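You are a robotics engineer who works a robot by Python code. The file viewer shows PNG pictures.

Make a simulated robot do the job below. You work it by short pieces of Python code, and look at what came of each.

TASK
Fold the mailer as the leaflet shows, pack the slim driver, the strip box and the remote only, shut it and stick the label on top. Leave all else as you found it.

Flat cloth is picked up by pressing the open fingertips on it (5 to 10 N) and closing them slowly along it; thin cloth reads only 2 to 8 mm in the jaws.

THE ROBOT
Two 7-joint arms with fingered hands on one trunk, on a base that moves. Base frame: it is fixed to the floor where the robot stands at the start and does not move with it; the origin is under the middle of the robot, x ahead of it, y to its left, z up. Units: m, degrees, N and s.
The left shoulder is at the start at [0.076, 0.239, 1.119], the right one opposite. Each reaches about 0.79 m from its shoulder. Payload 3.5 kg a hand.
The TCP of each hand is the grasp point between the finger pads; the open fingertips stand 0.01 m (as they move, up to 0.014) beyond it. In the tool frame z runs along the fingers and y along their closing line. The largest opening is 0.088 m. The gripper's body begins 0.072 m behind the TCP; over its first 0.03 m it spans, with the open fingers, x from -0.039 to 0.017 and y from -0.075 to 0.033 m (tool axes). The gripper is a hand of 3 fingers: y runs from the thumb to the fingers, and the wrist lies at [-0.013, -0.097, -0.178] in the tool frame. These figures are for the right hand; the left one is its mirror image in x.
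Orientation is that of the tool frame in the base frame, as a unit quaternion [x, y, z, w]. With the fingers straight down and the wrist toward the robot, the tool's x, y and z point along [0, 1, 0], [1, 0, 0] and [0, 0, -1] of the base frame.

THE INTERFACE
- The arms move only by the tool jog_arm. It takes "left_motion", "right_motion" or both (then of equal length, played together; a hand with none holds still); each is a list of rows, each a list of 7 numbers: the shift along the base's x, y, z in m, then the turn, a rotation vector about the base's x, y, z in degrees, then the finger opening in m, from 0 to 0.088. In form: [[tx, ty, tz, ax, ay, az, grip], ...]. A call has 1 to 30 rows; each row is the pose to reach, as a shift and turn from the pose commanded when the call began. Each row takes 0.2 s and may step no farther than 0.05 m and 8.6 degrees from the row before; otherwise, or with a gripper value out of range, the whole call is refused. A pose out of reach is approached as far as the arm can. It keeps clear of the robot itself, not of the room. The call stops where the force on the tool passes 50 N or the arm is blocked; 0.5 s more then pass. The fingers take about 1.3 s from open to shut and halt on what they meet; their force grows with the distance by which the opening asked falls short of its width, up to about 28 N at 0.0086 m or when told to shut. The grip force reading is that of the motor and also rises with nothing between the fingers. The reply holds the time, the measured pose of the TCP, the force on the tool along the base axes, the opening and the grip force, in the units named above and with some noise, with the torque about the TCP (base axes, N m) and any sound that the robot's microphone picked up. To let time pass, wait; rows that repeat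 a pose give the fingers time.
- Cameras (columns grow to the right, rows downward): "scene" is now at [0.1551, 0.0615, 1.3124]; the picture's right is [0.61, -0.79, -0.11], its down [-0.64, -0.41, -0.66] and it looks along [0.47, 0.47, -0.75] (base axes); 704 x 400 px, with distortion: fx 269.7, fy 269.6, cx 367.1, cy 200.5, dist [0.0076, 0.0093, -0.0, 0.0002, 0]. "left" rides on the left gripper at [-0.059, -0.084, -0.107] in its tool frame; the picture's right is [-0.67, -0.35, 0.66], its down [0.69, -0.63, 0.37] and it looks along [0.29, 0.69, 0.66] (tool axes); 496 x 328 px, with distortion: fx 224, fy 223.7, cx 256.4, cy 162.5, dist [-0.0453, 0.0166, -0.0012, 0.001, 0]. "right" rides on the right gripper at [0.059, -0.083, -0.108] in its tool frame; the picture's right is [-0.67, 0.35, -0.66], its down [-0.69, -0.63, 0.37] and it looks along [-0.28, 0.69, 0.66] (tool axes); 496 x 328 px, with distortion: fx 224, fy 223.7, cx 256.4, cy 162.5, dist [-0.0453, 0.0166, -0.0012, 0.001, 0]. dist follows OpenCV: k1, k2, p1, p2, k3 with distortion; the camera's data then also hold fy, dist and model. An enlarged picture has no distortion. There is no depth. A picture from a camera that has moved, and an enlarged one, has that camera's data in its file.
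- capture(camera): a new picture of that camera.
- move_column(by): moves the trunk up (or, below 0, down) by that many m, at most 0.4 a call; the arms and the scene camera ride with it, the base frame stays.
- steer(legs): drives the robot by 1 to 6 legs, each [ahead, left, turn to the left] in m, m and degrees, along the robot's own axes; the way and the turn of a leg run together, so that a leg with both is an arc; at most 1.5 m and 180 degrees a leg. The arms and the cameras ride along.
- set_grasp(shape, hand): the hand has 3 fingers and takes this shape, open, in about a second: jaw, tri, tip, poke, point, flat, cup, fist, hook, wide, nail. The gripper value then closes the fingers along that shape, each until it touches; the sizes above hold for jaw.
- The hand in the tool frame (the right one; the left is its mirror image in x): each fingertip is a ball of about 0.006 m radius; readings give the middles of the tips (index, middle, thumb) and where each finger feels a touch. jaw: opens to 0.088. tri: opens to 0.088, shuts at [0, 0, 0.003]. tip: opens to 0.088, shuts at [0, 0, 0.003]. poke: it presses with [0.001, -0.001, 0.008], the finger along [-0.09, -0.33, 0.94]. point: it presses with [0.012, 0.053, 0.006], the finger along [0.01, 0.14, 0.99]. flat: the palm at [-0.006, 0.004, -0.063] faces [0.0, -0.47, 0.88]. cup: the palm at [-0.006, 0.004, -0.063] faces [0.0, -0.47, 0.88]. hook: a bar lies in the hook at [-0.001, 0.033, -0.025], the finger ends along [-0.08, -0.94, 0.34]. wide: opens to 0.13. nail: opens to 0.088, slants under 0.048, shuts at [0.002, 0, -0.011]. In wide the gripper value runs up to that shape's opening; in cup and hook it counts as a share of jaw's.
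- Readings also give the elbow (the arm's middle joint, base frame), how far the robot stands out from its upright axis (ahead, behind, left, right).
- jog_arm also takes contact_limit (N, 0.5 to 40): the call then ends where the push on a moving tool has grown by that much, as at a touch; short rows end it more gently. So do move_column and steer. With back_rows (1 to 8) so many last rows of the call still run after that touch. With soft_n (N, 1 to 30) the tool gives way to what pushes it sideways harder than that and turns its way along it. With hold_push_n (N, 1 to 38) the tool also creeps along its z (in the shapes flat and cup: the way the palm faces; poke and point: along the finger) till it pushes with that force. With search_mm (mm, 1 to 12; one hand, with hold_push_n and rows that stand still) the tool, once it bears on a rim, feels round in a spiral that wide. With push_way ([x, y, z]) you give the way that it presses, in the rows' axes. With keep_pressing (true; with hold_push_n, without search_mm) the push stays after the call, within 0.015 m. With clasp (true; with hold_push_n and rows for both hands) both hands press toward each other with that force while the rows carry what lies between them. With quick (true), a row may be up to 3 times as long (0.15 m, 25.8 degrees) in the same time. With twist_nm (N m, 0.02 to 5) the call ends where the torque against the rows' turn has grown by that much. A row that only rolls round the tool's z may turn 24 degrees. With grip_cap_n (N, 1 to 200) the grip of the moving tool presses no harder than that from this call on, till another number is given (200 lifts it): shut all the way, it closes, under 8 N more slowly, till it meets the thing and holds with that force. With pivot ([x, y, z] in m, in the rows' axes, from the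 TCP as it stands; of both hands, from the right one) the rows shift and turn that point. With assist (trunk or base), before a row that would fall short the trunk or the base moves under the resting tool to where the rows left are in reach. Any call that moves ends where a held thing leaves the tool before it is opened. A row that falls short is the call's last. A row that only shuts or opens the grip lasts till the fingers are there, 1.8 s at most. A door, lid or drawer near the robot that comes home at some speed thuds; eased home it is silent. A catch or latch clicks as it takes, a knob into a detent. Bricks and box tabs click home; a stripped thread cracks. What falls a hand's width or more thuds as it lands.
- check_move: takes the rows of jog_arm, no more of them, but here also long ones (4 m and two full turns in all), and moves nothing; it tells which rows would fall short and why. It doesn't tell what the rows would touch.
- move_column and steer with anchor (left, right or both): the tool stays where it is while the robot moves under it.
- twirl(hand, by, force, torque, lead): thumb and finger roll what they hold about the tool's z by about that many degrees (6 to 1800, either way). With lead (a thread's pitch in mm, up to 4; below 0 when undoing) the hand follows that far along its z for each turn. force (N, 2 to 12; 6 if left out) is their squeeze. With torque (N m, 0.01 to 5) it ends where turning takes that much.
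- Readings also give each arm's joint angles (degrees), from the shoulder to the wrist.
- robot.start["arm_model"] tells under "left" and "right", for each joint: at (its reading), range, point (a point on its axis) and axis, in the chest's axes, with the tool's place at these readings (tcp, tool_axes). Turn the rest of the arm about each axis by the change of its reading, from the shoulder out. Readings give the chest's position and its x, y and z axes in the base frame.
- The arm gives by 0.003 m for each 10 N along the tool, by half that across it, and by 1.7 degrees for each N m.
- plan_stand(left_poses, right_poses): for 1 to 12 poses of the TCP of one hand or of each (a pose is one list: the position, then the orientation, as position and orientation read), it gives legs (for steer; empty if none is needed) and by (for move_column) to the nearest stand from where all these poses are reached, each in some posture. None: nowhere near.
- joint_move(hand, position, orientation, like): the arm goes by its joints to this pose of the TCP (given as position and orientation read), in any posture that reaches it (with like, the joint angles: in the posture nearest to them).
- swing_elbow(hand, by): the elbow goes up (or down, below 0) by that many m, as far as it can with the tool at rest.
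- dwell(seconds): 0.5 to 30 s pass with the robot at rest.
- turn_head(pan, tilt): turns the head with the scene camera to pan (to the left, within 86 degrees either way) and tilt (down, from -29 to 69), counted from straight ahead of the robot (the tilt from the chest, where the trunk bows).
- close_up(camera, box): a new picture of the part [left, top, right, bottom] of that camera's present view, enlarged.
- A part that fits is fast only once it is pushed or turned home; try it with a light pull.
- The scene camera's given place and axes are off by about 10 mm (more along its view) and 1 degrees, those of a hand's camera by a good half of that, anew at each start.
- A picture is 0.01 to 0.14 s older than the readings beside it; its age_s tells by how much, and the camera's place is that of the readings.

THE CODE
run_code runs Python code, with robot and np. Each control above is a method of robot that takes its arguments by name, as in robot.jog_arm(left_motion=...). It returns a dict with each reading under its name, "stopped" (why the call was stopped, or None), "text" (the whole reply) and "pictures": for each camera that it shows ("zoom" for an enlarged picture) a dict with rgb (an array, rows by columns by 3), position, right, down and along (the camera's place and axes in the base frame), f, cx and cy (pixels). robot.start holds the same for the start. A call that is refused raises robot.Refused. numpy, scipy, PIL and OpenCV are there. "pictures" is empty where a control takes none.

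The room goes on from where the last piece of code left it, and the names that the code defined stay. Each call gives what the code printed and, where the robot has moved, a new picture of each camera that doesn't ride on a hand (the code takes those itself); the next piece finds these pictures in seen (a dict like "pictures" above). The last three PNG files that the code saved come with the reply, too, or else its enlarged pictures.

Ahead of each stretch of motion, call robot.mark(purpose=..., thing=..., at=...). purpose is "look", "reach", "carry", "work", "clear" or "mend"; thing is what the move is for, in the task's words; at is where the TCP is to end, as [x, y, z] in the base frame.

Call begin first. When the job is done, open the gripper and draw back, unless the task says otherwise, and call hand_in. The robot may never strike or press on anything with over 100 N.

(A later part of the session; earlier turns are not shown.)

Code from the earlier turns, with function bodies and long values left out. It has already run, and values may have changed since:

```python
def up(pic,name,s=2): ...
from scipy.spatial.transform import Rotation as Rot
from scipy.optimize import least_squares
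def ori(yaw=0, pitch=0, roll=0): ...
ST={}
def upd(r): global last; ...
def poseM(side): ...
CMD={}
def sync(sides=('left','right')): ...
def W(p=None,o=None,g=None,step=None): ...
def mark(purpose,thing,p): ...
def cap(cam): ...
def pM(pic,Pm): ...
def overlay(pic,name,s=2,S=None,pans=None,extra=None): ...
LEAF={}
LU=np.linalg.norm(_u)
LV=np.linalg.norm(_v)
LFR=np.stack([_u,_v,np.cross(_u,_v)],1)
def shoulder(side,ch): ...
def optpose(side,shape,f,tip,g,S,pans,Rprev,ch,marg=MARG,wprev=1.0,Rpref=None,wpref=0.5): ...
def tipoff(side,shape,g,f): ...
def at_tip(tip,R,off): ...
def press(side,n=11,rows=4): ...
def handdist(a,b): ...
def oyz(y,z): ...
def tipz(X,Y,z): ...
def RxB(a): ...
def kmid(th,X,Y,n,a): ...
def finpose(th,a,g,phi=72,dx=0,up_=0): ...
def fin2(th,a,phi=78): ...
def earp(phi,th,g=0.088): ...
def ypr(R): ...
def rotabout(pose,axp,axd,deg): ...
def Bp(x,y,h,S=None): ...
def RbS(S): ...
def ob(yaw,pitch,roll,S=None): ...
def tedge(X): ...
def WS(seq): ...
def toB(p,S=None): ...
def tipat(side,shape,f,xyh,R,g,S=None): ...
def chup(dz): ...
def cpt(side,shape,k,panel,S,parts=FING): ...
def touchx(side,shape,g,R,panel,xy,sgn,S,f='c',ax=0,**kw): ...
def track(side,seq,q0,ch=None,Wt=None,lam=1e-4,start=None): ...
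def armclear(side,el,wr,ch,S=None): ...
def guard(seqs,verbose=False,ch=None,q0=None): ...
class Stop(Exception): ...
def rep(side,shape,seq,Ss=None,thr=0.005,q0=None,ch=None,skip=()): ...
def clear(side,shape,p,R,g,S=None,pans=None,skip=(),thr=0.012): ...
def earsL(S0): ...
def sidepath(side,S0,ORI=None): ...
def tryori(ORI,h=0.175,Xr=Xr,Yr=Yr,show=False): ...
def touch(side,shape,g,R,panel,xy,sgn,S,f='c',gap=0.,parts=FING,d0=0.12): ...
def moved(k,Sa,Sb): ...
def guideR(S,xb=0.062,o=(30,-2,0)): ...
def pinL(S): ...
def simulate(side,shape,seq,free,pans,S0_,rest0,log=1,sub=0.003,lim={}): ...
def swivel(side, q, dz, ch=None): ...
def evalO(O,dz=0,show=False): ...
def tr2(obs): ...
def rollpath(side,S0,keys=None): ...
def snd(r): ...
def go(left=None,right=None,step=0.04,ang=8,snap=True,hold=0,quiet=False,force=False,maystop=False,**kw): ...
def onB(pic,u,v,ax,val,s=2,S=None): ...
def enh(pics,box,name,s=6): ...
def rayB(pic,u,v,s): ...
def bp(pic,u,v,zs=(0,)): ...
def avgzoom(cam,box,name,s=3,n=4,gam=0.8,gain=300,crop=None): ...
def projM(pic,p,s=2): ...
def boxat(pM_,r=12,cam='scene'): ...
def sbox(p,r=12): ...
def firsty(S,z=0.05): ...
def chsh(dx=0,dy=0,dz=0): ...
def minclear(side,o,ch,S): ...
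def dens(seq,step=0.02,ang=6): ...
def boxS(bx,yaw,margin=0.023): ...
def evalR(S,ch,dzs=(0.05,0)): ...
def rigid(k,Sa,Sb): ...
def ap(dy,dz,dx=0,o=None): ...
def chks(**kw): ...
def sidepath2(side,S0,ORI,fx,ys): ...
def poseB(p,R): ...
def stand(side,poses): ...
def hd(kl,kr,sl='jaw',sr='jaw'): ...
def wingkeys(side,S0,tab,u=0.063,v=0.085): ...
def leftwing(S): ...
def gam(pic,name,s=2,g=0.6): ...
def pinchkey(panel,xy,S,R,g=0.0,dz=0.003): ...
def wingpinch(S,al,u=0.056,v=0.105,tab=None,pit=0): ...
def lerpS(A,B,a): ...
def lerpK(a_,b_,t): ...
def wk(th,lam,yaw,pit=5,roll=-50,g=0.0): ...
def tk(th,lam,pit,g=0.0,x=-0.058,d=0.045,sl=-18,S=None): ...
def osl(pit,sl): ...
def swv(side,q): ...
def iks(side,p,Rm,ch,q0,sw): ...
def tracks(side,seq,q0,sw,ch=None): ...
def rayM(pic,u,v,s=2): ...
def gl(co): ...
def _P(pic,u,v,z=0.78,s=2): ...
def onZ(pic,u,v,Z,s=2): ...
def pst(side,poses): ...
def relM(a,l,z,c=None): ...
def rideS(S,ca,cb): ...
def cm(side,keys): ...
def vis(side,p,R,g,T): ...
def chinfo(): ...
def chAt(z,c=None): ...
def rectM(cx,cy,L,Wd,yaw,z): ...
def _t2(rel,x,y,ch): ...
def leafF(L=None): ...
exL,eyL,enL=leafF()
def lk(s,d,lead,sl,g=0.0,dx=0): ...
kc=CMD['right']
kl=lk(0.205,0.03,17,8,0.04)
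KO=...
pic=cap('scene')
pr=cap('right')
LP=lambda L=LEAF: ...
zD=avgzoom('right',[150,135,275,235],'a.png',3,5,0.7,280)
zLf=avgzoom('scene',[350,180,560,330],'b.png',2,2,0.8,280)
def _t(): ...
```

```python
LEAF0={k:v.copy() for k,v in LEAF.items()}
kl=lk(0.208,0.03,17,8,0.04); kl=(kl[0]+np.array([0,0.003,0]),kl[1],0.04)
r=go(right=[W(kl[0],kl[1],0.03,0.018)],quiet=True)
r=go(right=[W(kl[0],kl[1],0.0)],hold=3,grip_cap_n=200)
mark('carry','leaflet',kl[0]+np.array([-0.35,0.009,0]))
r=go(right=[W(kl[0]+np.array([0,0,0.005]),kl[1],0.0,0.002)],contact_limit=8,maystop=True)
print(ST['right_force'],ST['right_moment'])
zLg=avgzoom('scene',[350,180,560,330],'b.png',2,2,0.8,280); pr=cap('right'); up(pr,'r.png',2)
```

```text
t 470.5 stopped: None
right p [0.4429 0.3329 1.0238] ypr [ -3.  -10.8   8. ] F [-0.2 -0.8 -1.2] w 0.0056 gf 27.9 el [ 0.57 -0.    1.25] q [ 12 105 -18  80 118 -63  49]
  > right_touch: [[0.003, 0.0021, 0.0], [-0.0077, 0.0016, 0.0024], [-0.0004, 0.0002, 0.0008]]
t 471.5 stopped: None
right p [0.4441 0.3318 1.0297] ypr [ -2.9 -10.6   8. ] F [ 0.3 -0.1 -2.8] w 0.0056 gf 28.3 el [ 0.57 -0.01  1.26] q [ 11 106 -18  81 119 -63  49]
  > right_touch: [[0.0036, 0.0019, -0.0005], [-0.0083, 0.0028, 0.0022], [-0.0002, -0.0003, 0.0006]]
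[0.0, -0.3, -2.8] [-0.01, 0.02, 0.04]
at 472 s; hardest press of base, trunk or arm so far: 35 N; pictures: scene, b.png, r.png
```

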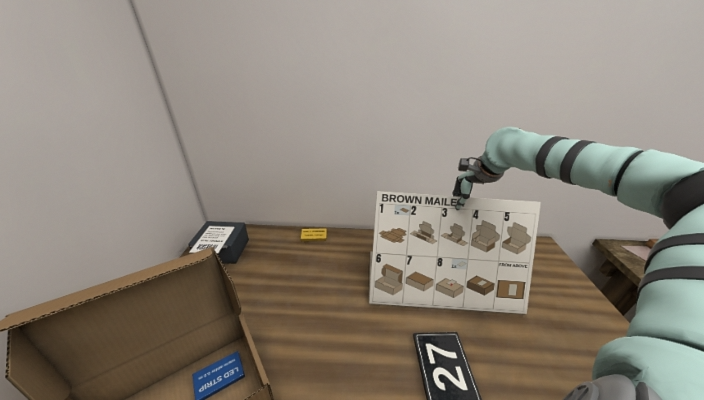

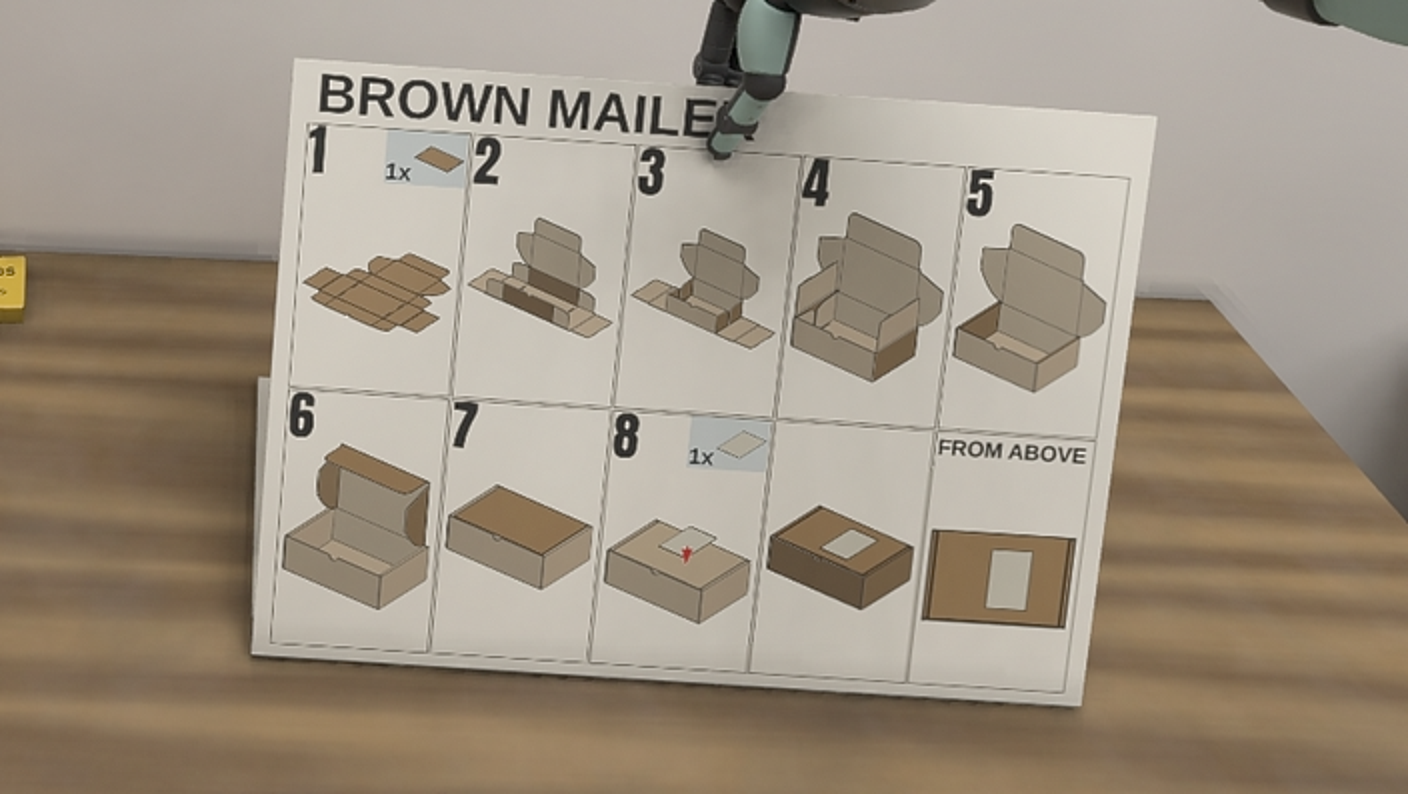

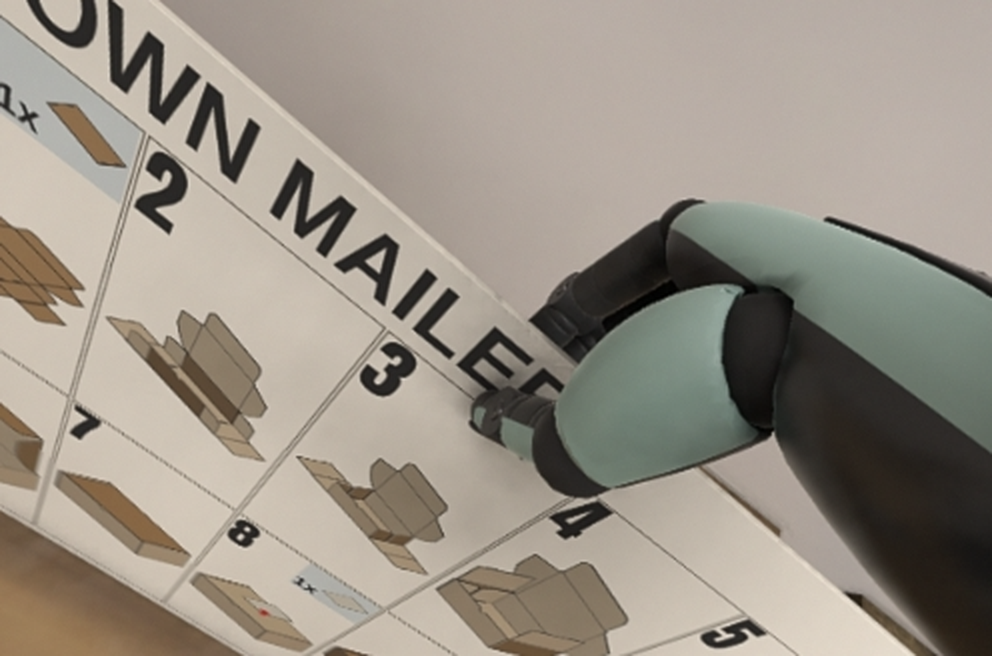

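```python
LP0=np.array([[0.2321,0.202,0.78],[0.656,0.1911,0.78],[0.2349,0.3466,1.047],[0.6534,0.336,1.047],[0.2366,0.3896,0.785]])
pin0=np.array([0.4429,0.3329,1.0238])
def fitleaf(pic,uv,pin,idx=(0,1,2,3,4),x0=None):
    def tf(x): return (LP0-pin0)@Rot.from_euler('ZYX',x[:3],degrees=True).as_matrix().T+pin+x[3:]/1000
    def f(x):
        Pp=tf(x)[list(idx)]; return np.r_[((pM(pic,Pp)+.5)*2-.5-np.array(uv)).ravel(),x[3:]*0.5]
    s=least_squares(f,np.zeros(6)); print('yaw,ry,rx',s.x[:3].round(1),'slip mm',s.x[3:].round(1),'res px',np.abs(s.fun[:-3]).max().round(1)); print(tf(s.x).round(4)); return s.x
xL=fitleaf(zLg,[(251,655),(1082,706),(295,58),(1157,117),(258,378)],poseM('right')[0])
```

```text
yaw,ry,rx [-1.8  0.   2.6] slip mm [-0.1  1.   0.4] res px 1.1
[[0.2296 0.22   0.7806]
 [0.6529 0.1955 0.7801]
 [0.2366 0.3522 1.0538]
 [0.6545 0.3281 1.0534]
 [0.2401 0.4069 0.7941]]
at 472 s; hardest press of base, trunk or arm so far: 35 N; pictures: none, as the robot has not moved
```

```python
kL0=CMD['right']; Rz_=lambda a:Rot.from_euler('z',a,degrees=True).as_matrix()
r=go(right=[W(kL0[0]+np.array([-0.02,-0.003,0.001]),Rz_(0.5)@kL0[1],0.0,0.01),W(kL0[0]+np.array([-0.16,-0.003,0.001]),Rz_(1.0)@kL0[1],0.0,0.018)],maystop=True)
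print(ST['right_force'],ST['right_moment'])
zLg=avgzoom('scene',[270,180,560,345],'b.png',2,2,0.8,280)
```

```text
t 474.2 stopped: None
right p [0.2842 0.3283 1.0307] ypr [ -2.3 -10.8   7.9] F [ 0.3 -0.1 -1.1] w 0.0046 gf 28.2 el [0.52 0.06 1.18] q [ 44  85 -28  89  99 -91  81]
  > right_touch: [[0.0055, 0.002, -0.0004], [-0.009, 0.0013, 0.0019], [0.0009, -0.001, 0.0013]]
[0.0, -0.3, -1.1] [-0.01, 0.0, 0.09]
at 474 s; hardest press of base, trunk or arm so far: 35 N; pictures: scene, b.png
```

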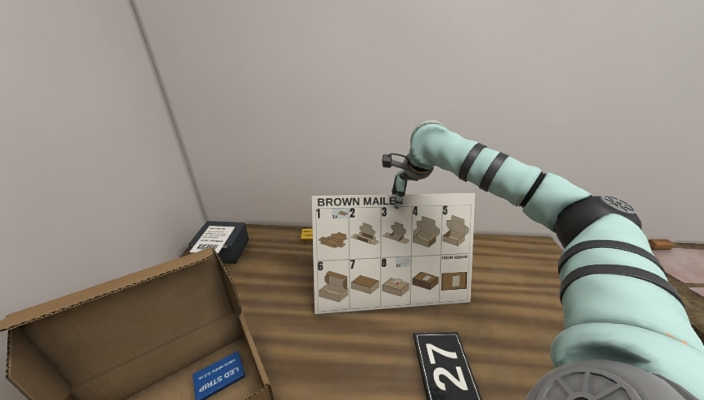

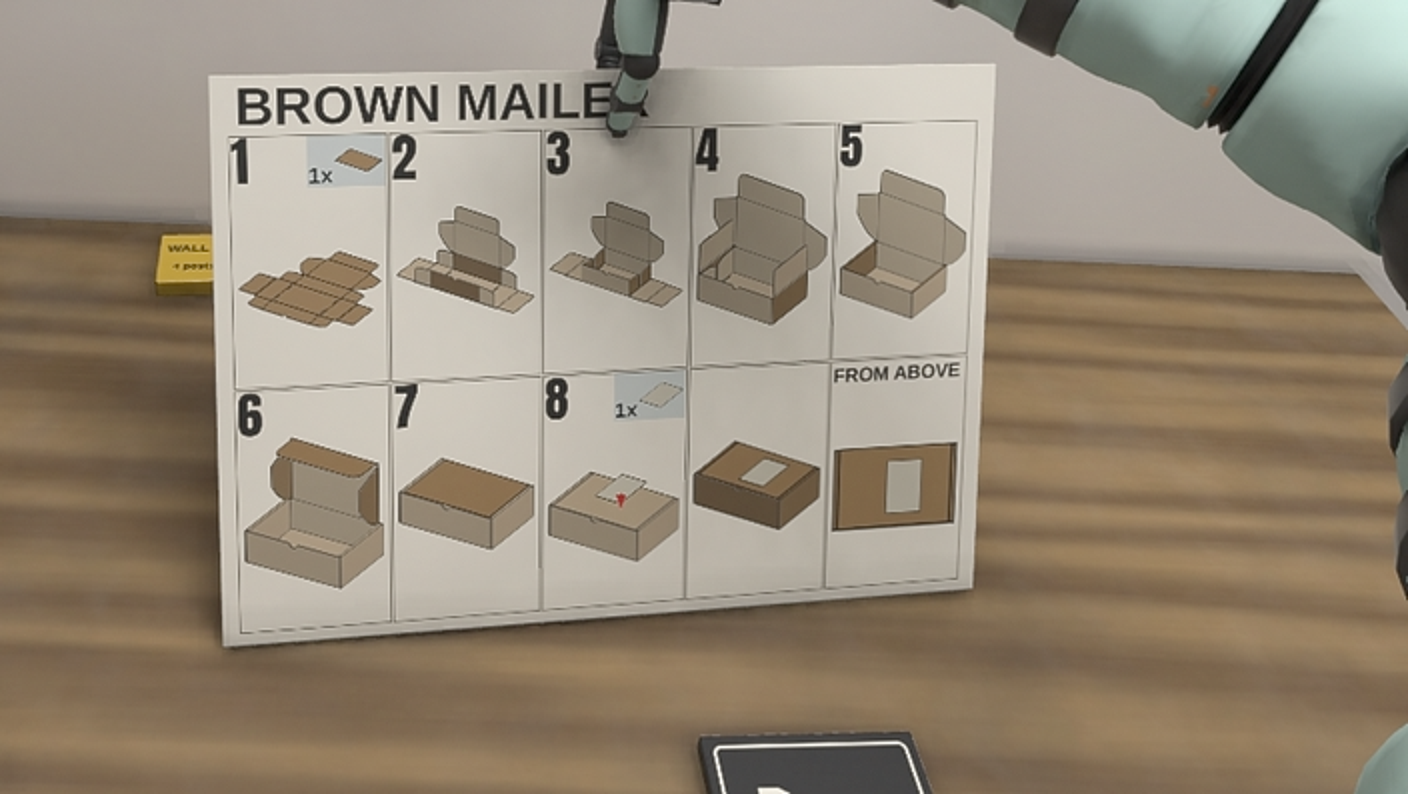

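```python
LP0=np.vstack([LP0,[0.6605,0.3787,0.785]])
xL=fitleaf(zLg,[(223,648),(973,589),(209,75),(995,64)],poseM('right')[0],idx=(0,1,2,3))
```

```text
yaw,ry,rx [7.4 0.2 3.3] slip mm [-0.1  0.9  1.2] res px 0.6
[[0.0891 0.1864 0.7817]
 [0.5109 0.2301 0.7795]
 [0.0764 0.3148 1.0566]
 [0.4928 0.358  1.0544]
 [0.0696 0.3725 0.7975]
 [0.4914 0.4161 0.7953]]
at 474 s; hardest press of base, trunk or arm so far: 35 N; pictures: none, as the robot has not moved
```

```python
kq=CMD['right']
r=go(right=[W(kq[0]+np.array([-0.002,-0.012,0.012]),Rz_(-2)@kq[1],0.0,0.008),W(kq[0]+np.array([-0.03,-0.016,0.02]),Rz_(-5)@kq[1],0.0,0.012)],ang=1.5,maystop=True)
print(ST['right_force'],ST['right_moment'])
zLg=avgzoom('scene',[270,180,560,345],'b.png',2,2,0.8,280)
```

```text
t 476.5 stopped: None
right p [0.254  0.312  1.0478] ypr [ -6.8 -11.    8.2] F [-0.3 -0.2 -2.8] w 0.0047 gf 27.9 el [0.51 0.06 1.19] q [ 50  84 -31  93 100 -98  95]
  > right_touch: [[0.0049, 0.0017, 0.0017], [-0.0107, 0.0019, 0.0027], [0.0001, -0.0007, 0.001]]
[-0.3, 0.2, -2.8] [0.03, 0.02, 0.03]
at 477 s; hardest press of base, trunk or arm so far: 35 N; pictures: scene, b.png
```

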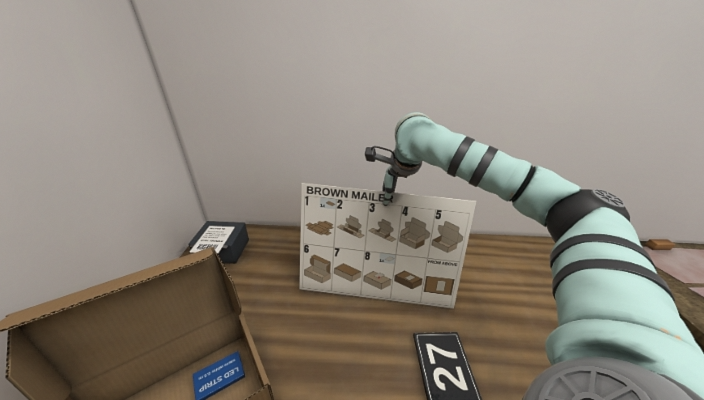

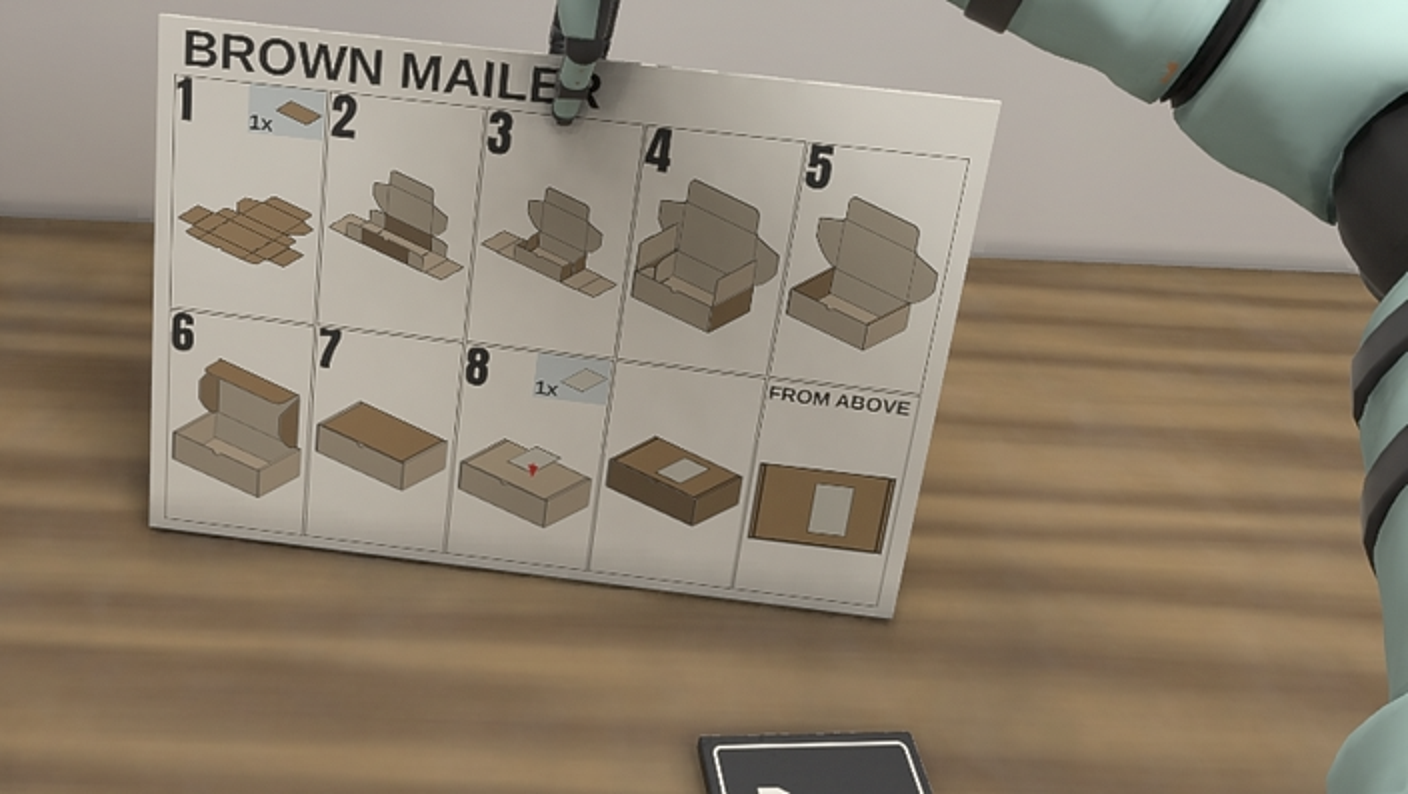

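```python
xL=fitleaf(zLg,[(149,526),(893,619),(161,13),(1000,101)],poseM('right')[0],idx=(0,1,2,3))
```

```text
yaw,ry,rx [-5.6  0.2 12.9] slip mm [1.5 2.6 1.1] res px 2.0
[[0.0378 0.2626 0.7827]
 [0.4586 0.2107 0.7789]
 [0.0494 0.343  1.0753]
 [0.4649 0.2919 1.0716]
 [0.0601 0.443  0.8296]
 [0.481  0.3911 0.8258]]
at 477 s; hardest press of base, trunk or arm so far: 35 N; pictures: none, as the robot has not moved
```

```python
kq=CMD['right']; Rl=Rz_(4.5)@kq[1]
def arcL(X,Yf,angs,R): return [W(np.array([X,Yf+0.2792*np.sin(np.radians(a)),0.78+0.2792*np.cos(np.radians(a))]),R,0.0,0.008) for a in angs]
mark('carry','leaflet',np.array([0.108,0.341,1.024]))
r=go(right=[W(kq[0]+np.array([-0.02,-0.008,0.008]),Rz_(1)@kq[1],0.0,0.012),W(np.array([0.125,0.283,1.056]),Rl,0.0,0.018),W(np.array([0.108,0.283,1.053]),Rl,0.0,0.008)],ang=1.5,maystop=True)
zLg=avgzoom('scene',[200,170,460,330],'b.png',2,2,0.8,280)
```

```text
t 479.4 stopped: None
right p [0.1075 0.2839 1.0532] ypr [ -2.9 -10.8   8.1] F [ 0.7 -0.7 -3.8] w 0.0041 gf 27.9 el [0.4  0.1  1.17] q [  68   64  -41   90   97 -112  110]
  > right_touch: [[0.0051, 0.0024, 0.0005], [-0.0108, 0.0001, 0.002], [-0.0003, -0.0016, 0.0017]]
at 479 s; hardest press of base, trunk or arm so far: 35 N; pictures: scene, b.png
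```

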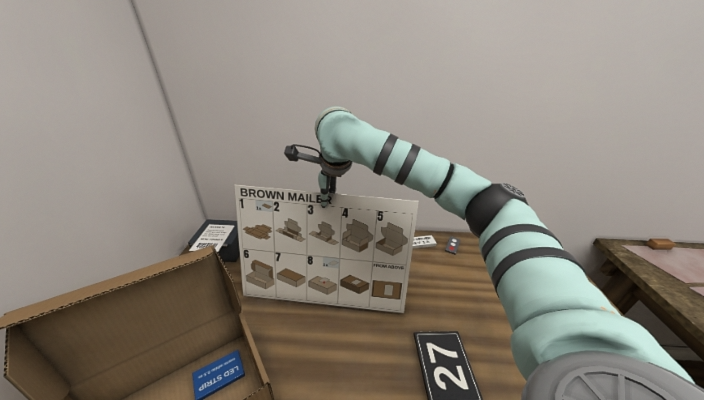

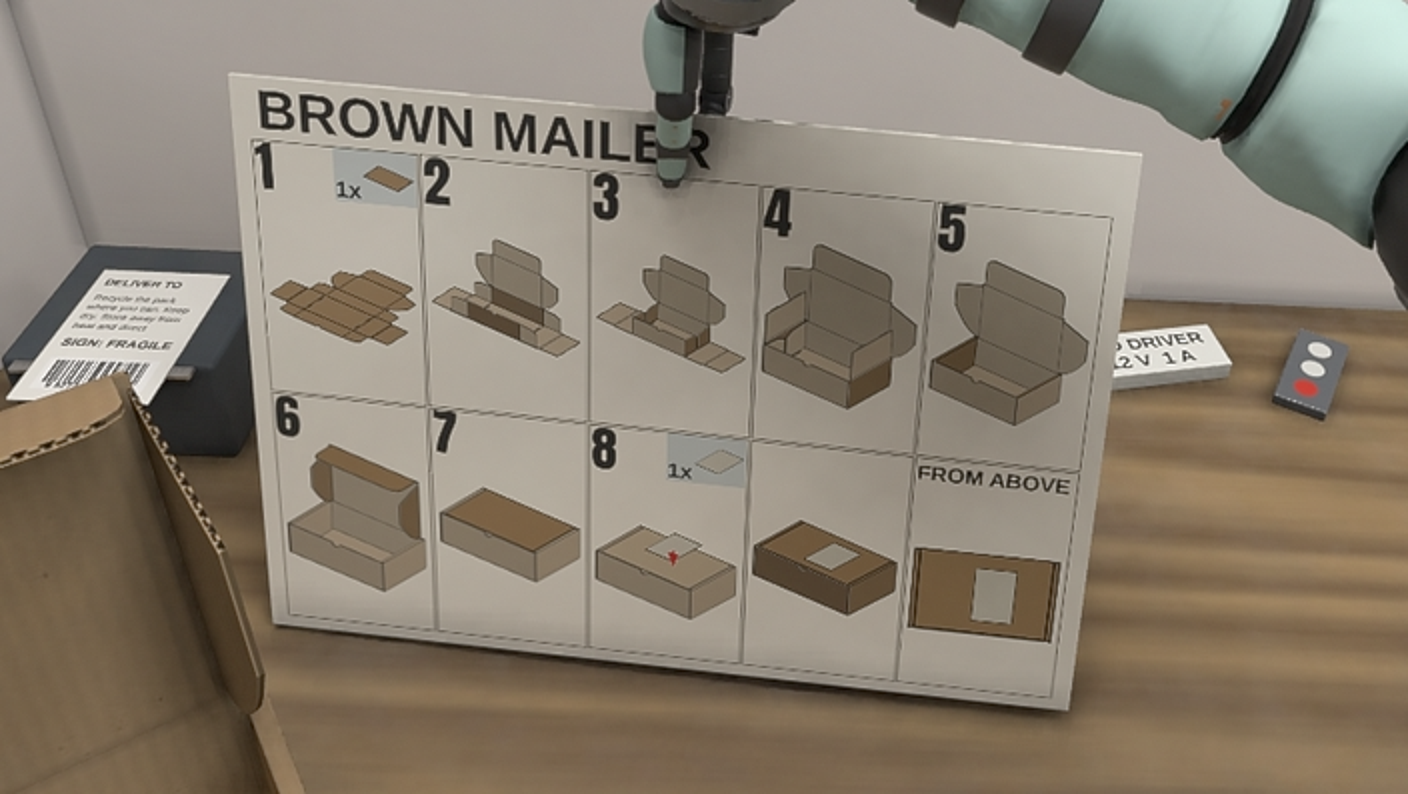

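```python
xL=fitleaf(zLg,[(272,624),(1070,711),(229,73),(1142,154)],poseM('right')[0],idx=(0,1,2,3))
def tfL(x,pin): return (LP0-pin0)@Rot.from_euler('ZYX',x[:3],degrees=True).as_matrix().T+pin+x[3:]/1000
Pq=tfL(xL,poseM('right')[0]); fe=(Pq[0]+Pq[1])/2; pn=poseM('right')[0]; rad=np.hypot(pn[1]-fe[1],pn[2]-fe[2]); a0=np.degrees(np.arctan2(pn[1]-fe[1],pn[2]-fe[2])); a1=a0+xL[2]
print(fe,rad,a0,a1)
KA=[W(np.array([0.108,fe[1]+rad*np.sin(np.radians(a)),0.78+rad*np.cos(np.radians(a))+dz]),Rl,0.0,0.008) for a,dz in zip(np.linspace(a0,a1,6),(0,0,0,0,0,0.0005))]
r=go(right=KA,contact_limit=7,maystop=True); print(ST['right_force'],ST['right_moment'])
zLg=avgzoom('scene',[200,170,460,330],'b.png',2,2,0.8,280)
```

```text
yaw,ry,rx [-5.  -0.7 13.6] slip mm [ 1.8  3.2 -0.8] res px 2.1
[[-0.1033  0.2355  0.782 ]
 [ 0.318   0.1879  0.7848]
 [-0.0975  0.3131  1.0755]
 [ 0.3185  0.2662  1.0783]
 [-0.0836  0.4156  0.831 ]
 [ 0.3377  0.368   0.8338]]
[0.1073 0.2117 0.7834] 0.2792836757303597 14.975793075285628 28.568377243025765
t 482.6 stopped: None
right p [0.1067 0.3445 1.0276] ypr [ -2.9 -11.1   7.9] F [1.8 1.5 0.7] w 0.0041 gf 27.8 el [0.37 0.11 1.15] q [  69   57  -40   71   89 -103   93]
  > right_touch: [[0.0065, 0.0027, 0.0001], [-0.0111, -0.0004, 0.0013], [-0.0005, -0.0028, 0.0026]]
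[2.1, -1.0, 0.7] [0.0, 0.11, -0.02]
at 483 s; hardest press of base, trunk or arm so far: 35 N; pictures: scene, b.png
```

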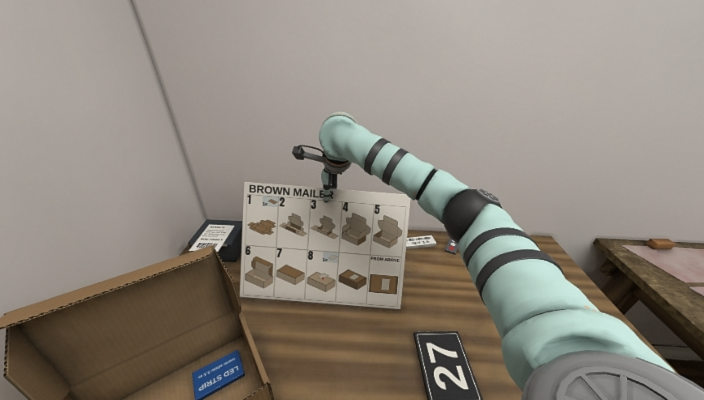

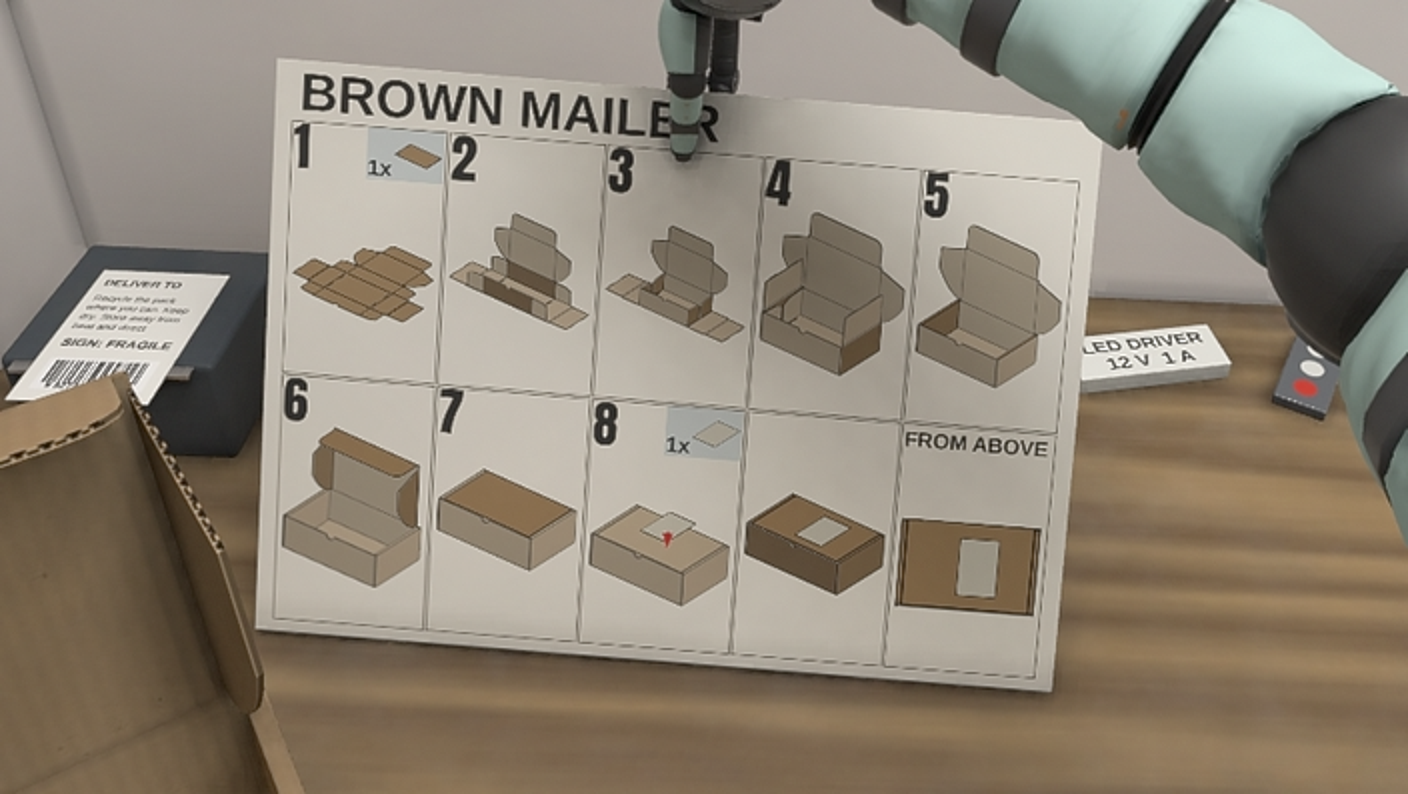

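```python
xL=fitleaf(zLg,[(256,629),(1053,692),(277,58)],poseM('right')[0],idx=(0,1,2))
Pq=tfL(xL,poseM('right')[0]); pinA=poseM('right')[0].copy(); RpinA=CMD['right'][1].copy()
def setleaf(Pq):
    global LEAF,LFR,LU,LV
    LEAF={'TL':Pq[2],'TR':Pq[3],'BL':Pq[0]}; a=Pq[1]-Pq[0]; LU=np.linalg.norm(a); a=a/LU; b=Pq[2]-Pq[0]; b=b-a*(a@b); LV=np.linalg.norm(b); b/=LV; LFR=np.stack([a,b,np.cross(a,b)],1)
print(LFR.round(2)); setleaf(Pq); print(LFR.round(2))
kc=CMD['right']
Rd=ori(10.6,1,2); pd=np.array([0.4105,0.460,0.7915])
KO=[(kc[0]+np.array([0,0.001,0.002]),kc[1],0.035),(kc[0]+LFR[:,1]*0.055,kc[1],0.04),(np.array([0.26,0.37,1.09]),ori(3,-5,5),0.05),(np.array([0.40,0.385,1.03]),ori(10,1,2),0.06),(np.array([0.41,0.42,0.94]),Rd,0.064)]
D_=dens([kc]+KO,0.05,15); qq=rep('right','jaw',D_,thr=0.02)
for z in (1.10,1.07):
    print('chest',z); rep('right','jaw',[(np.array([0.41,0.42,0.94-1.183+z]),Rd,0.064),(pd+np.array([0,0,0.025]),Rd,0.064),(pd,Rd,0.064)],thr=0.03,q0=qq,ch=chAt(z))
```

```text
yaw,ry,rx [-2.1  1.1  2.4] slip mm [ 2.5  1.8 -2.2] res px 1.0
[[-0.1106  0.2335  0.7805]
 [ 0.3125  0.2074  0.7718]
 [-0.0977  0.3664  1.0532]
 [ 0.32    0.3408  1.0446]
 [-0.0991  0.4204  0.7932]
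 [ 0.324   0.3943  0.7845]]
[[ 1.    0.02 -0.05]
 [-0.06  0.46 -0.88]
 [ 0.01  0.89  0.46]]
[[ 1.    0.05 -0.05]
 [-0.06  0.44 -0.9 ]
 [-0.02  0.9   0.44]]
0 [0.108 0.345 1.026] g0.000 [  69   57  -41   70   88 -102   92]  el [0.36 0.11 1.15] mid/LEAF:8.0 itip/LEAF:-0.9 thumb/LEAF:7.2 mtip/LEAF:0.1 ttip/LEAF:-6.4 index/LEAF:7.0 
1 [0.108 0.346 1.028] g0.035 [  70   56  -41   69   88 -102   92]  el [0.36 0.11 1.15] itip/LEAF:16.0 mtip/LEAF:17.0 ttip/LEAF:10.4 
2 [0.109 0.358 1.051] g0.038 [  73   56  -40   65   89 -104   89]  el [0.35 0.11 1.17] itip/LEAF:18.4 mtip/LEAF:19.0 ttip/LEAF:11.7 
3 [0.111 0.369 1.075] g0.040 [  77   55  -40   59   90 -105   86]  el [0.34 0.11 1.18]  
4 [0.148 0.369 1.079] g0.043 [  73   61  -38   66   91 -105   85]  el [0.38 0.11 1.18]  
5 [0.185 0.37  1.083] g0.045 [  69   66  -36   71   93 -104   82]  el [0.41 0.1  1.18]  
6 [0.223 0.37  1.086] g0.048 [  64   72  -33   75   94 -102   78]  el [0.44 0.1  1.18]  
7 [0.26 0.37 1.09] g0.050 [ 60  77 -31  78  95 -99  74]  el [0.47 0.08 1.18]  
8 [0.295 0.374 1.075] g0.053 [ 52  82 -27  79  95 -91  67]  el [0.5  0.07 1.18] ttip/LEAF:19.6 
9 [0.33  0.378 1.06 ] g0.055 [ 44  85 -24  80  95 -84  60]  el [0.52 0.06 1.18] ttip/LEAF:6.7 
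10 [0.365 0.381 1.045] g0.057 [ 36  89 -21  79  95 -75  52]  el [0.54 0.04 1.19]  
11 [0.4   0.385 1.03 ] g0.060 [ 28  91 -18  77  97 -67  43]  el [0.56 0.03 1.19]  
12 [0.405 0.402 0.985] g0.062 [ 29  84 -20  71  92 -63  37]  el [0.54 0.04 1.16]  
13 [0.41 0.42 0.94] g0.064 [ 32  77 -21  62  89 -60  30]  el [0.52 0.05 1.13]  
chest 1.1
0 [0.41  0.42  0.857] g0.064 [ 25  84 -16  70  92 -55  32]  el [0.54 0.05 1.06] cam/LEAF:21.3 
1 [0.41  0.46  0.816] g0.064 [ 38  73 -20  49  90 -55  18]  el [0.48 0.08 1.02] itip/table:27.6 mtip/table:27.1 ttip/table:26.0 
2 [0.41  0.46  0.792] g0.064 [ 38  70 -20  46  88 -52  15]  el [0.48 0.08 1.01] mid/table:16.5 itip/table:2.6 thumb/table:19.1 mtip/table:2.1 ttip/table:1.0 index/table:17.0 
chest 1.07
0 [0.41  0.42  0.827] g0.064 [ 21  87 -14  72  93 -53  33]  el [0.54 0.06 1.04] cam/LEAF:26.2 
1 [0.41  0.46  0.816] g0.064 [ 36  78 -17  56  92 -58  22]  el [0.5  0.08 1.01] itip/table:27.6 mtip/table:27.1 ttip/table:26.0 
2 [0.41  0.46  0.792] g0.064 [ 36  76 -18  54  91 -55  20]  el [0.49 0.08 1.  ] mid/table:16.5 itip/table:2.6 thumb/table:19.1 mtip/table:2.1 ttip/table:1.0 index/table:17.0
at 483 s; hardest press of base, trunk or arm so far: 35 N; pictures: none, as the robot has not moved
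```

```python
r=go(right=[W(kc[0]+np.array([0.001,0.004,-0.003]),kc[1],0.0,0.003)],contact_limit=4,maystop=True)
pinA=poseM('right')[0].copy(); kc=CMD['right']
mark('clear','leaflet',kc[0]+LFR[:,1]*0.055)
r=go(right=[W(kc[0]+np.array([0,0.001,0.001]),kc[1],0.035)],hold=1,quiet=True)
mark('reach','slim driver',pd)
KO=[(kc[0]+np.array([0.002,0.026,0.05]),kc[1],0.04),(np.array([0.27,0.375,1.10]),ori(3,-5,5),0.05),(np.array([0.385,0.385,1.07]),ori(9,0,4),0.058),(np.array([0.415,0.41,1.0]),ori(10.6,1,4),0.064),(np.array([0.412,0.43,0.945]),ori(10.6,1,4),0.064)]
r=go(right=[W(*KO[0],0.02)]+WS(KO[1:]),step=0.04,ang=7)
zLg=avgzoom('scene',[200,170,460,330],'b.png',2,2,0.8,280)
```

```text
t 483.5 stopped: None
right p [0.1085 0.349  1.0243] ypr [ -2.9 -11.    7.9] F [-0.7  1.1 -0.3] w 0.0041 gf 27.9 el [0.36 0.11 1.15] q [  69   57  -40   69   88 -102   92]
  > right_touch: [[0.0055, 0.002, -0.0001], [-0.0115, 0.0001, 0.0005], [-0.0007, -0.0018, 0.0019]]
t 489.8 stopped: None
right p [0.4128 0.4323 0.9478] ypr [10.5  1.   4.1] F [ 0.7  0.2 -0.1] w 0.0648 gf 0.1 el [0.51 0.05 1.13] q [ 35  76 -19  56  92 -62  25]
  resync right [0.0008 0.0023 0.0028]
at 490 s; hardest press of base, trunk or arm so far: 35 N; pictures: scene, b.png
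```

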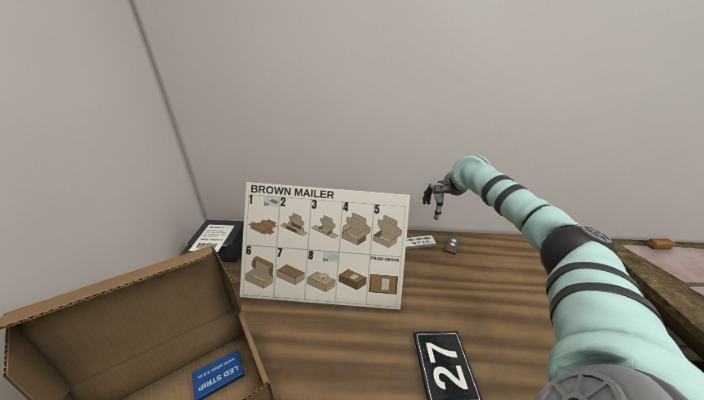

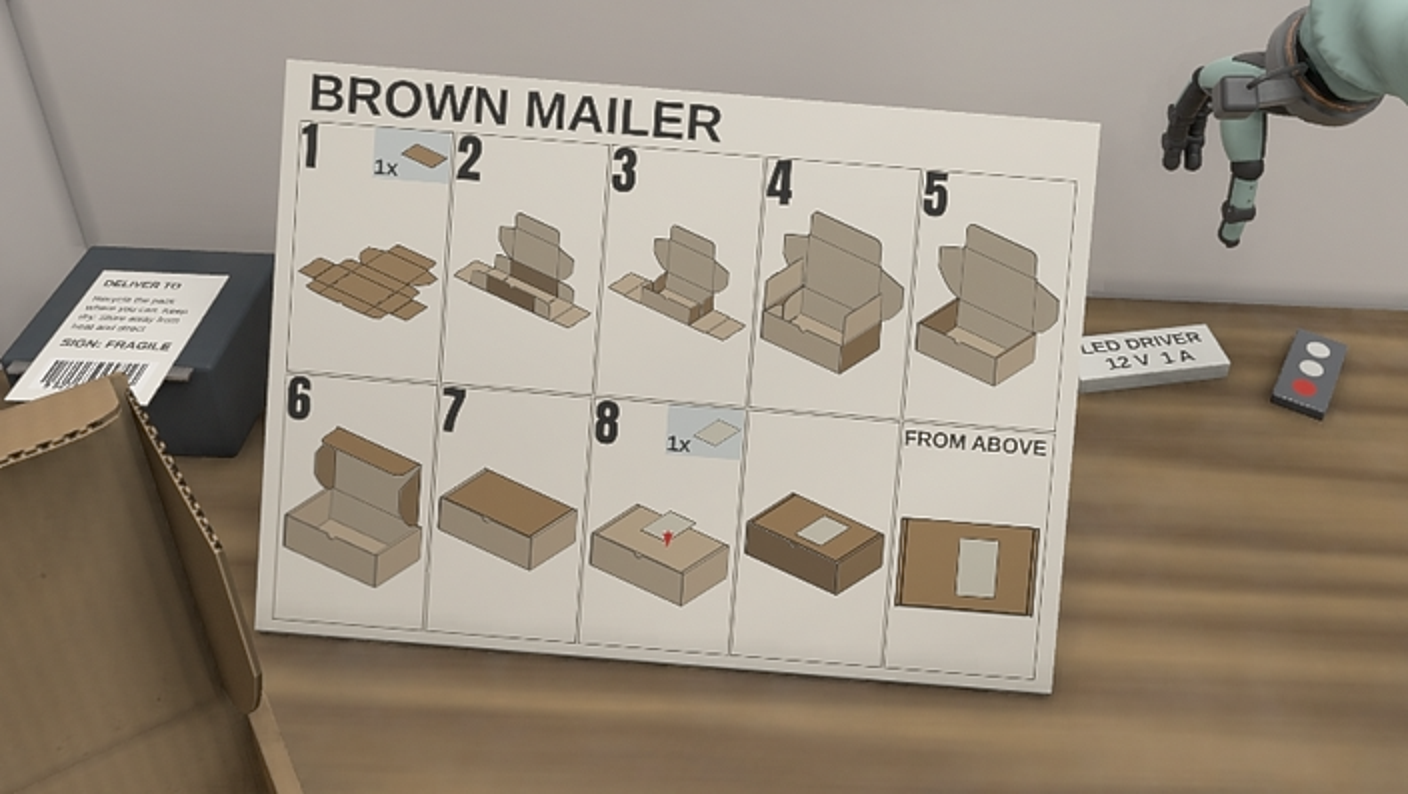

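```python
def fitleaf2(pic,uv,x0=(0,0,0)):
    def tf(x): return (LP0-pin0)@Rz_(x[2]).T+pin0+np.array([x[0],x[1],0])
    s=least_squares(lambda x:((pM(pic,tf(x)[:4])+.5)*2-.5-np.array(uv)).ravel(),np.array(x0,float)); print(s.x.round(4),np.abs(s.fun).max().round(1)); return s.x,tf(s.x)
xLA,Pq=fitleaf2(zLg,[(255,629),(1053,693),(286,59),(1101,123)],(-0.33,0,0)); setleaf(Pq); print(Pq.round(3))
r=upd(robot.move_column(by=-0.095)); sync(); print(r['stopped']); chinfo()
Rd=ori(10.6,0,3)
r=go(right=[W(pd+np.array([0,-0.004,0.03]),Rd,0.064)],step=0.02)
pr=cap('right'); overlay(pr,'or.png',3,extra=rectM(0.4095,0.4605,0.109,0.04,10.6,0.793))
```

```text
[-0.3349  0.0205 -3.271 ] 3.4
[[-0.11   0.235  0.78 ]
 [ 0.313  0.2    0.78 ]
 [-0.099  0.379  1.047]
 [ 0.318  0.344  1.047]
 [-0.095  0.422  0.785]
 [ 0.328  0.387  0.785]]
None
chest z 1.080 fwd 0.039 bow 13.0 shR [ 0.338 -0.175  1.07 ] shL [-0.054 -0.451  1.071] [-0.162, 0.292] 35 N swv 27 72
t 492.7 stopped: None
right p [0.4104 0.458  0.8214] ypr [10.9 -0.5  3. ] F [-0.4 -0.5  1.2] w 0.0648 gf 0.0 el [0.49 0.08 1.  ] q [ 36  74 -10  54  90 -63  21]
at 493 s; hardest press of base, trunk or arm so far: 35 N; pictures: scene, or.png
```

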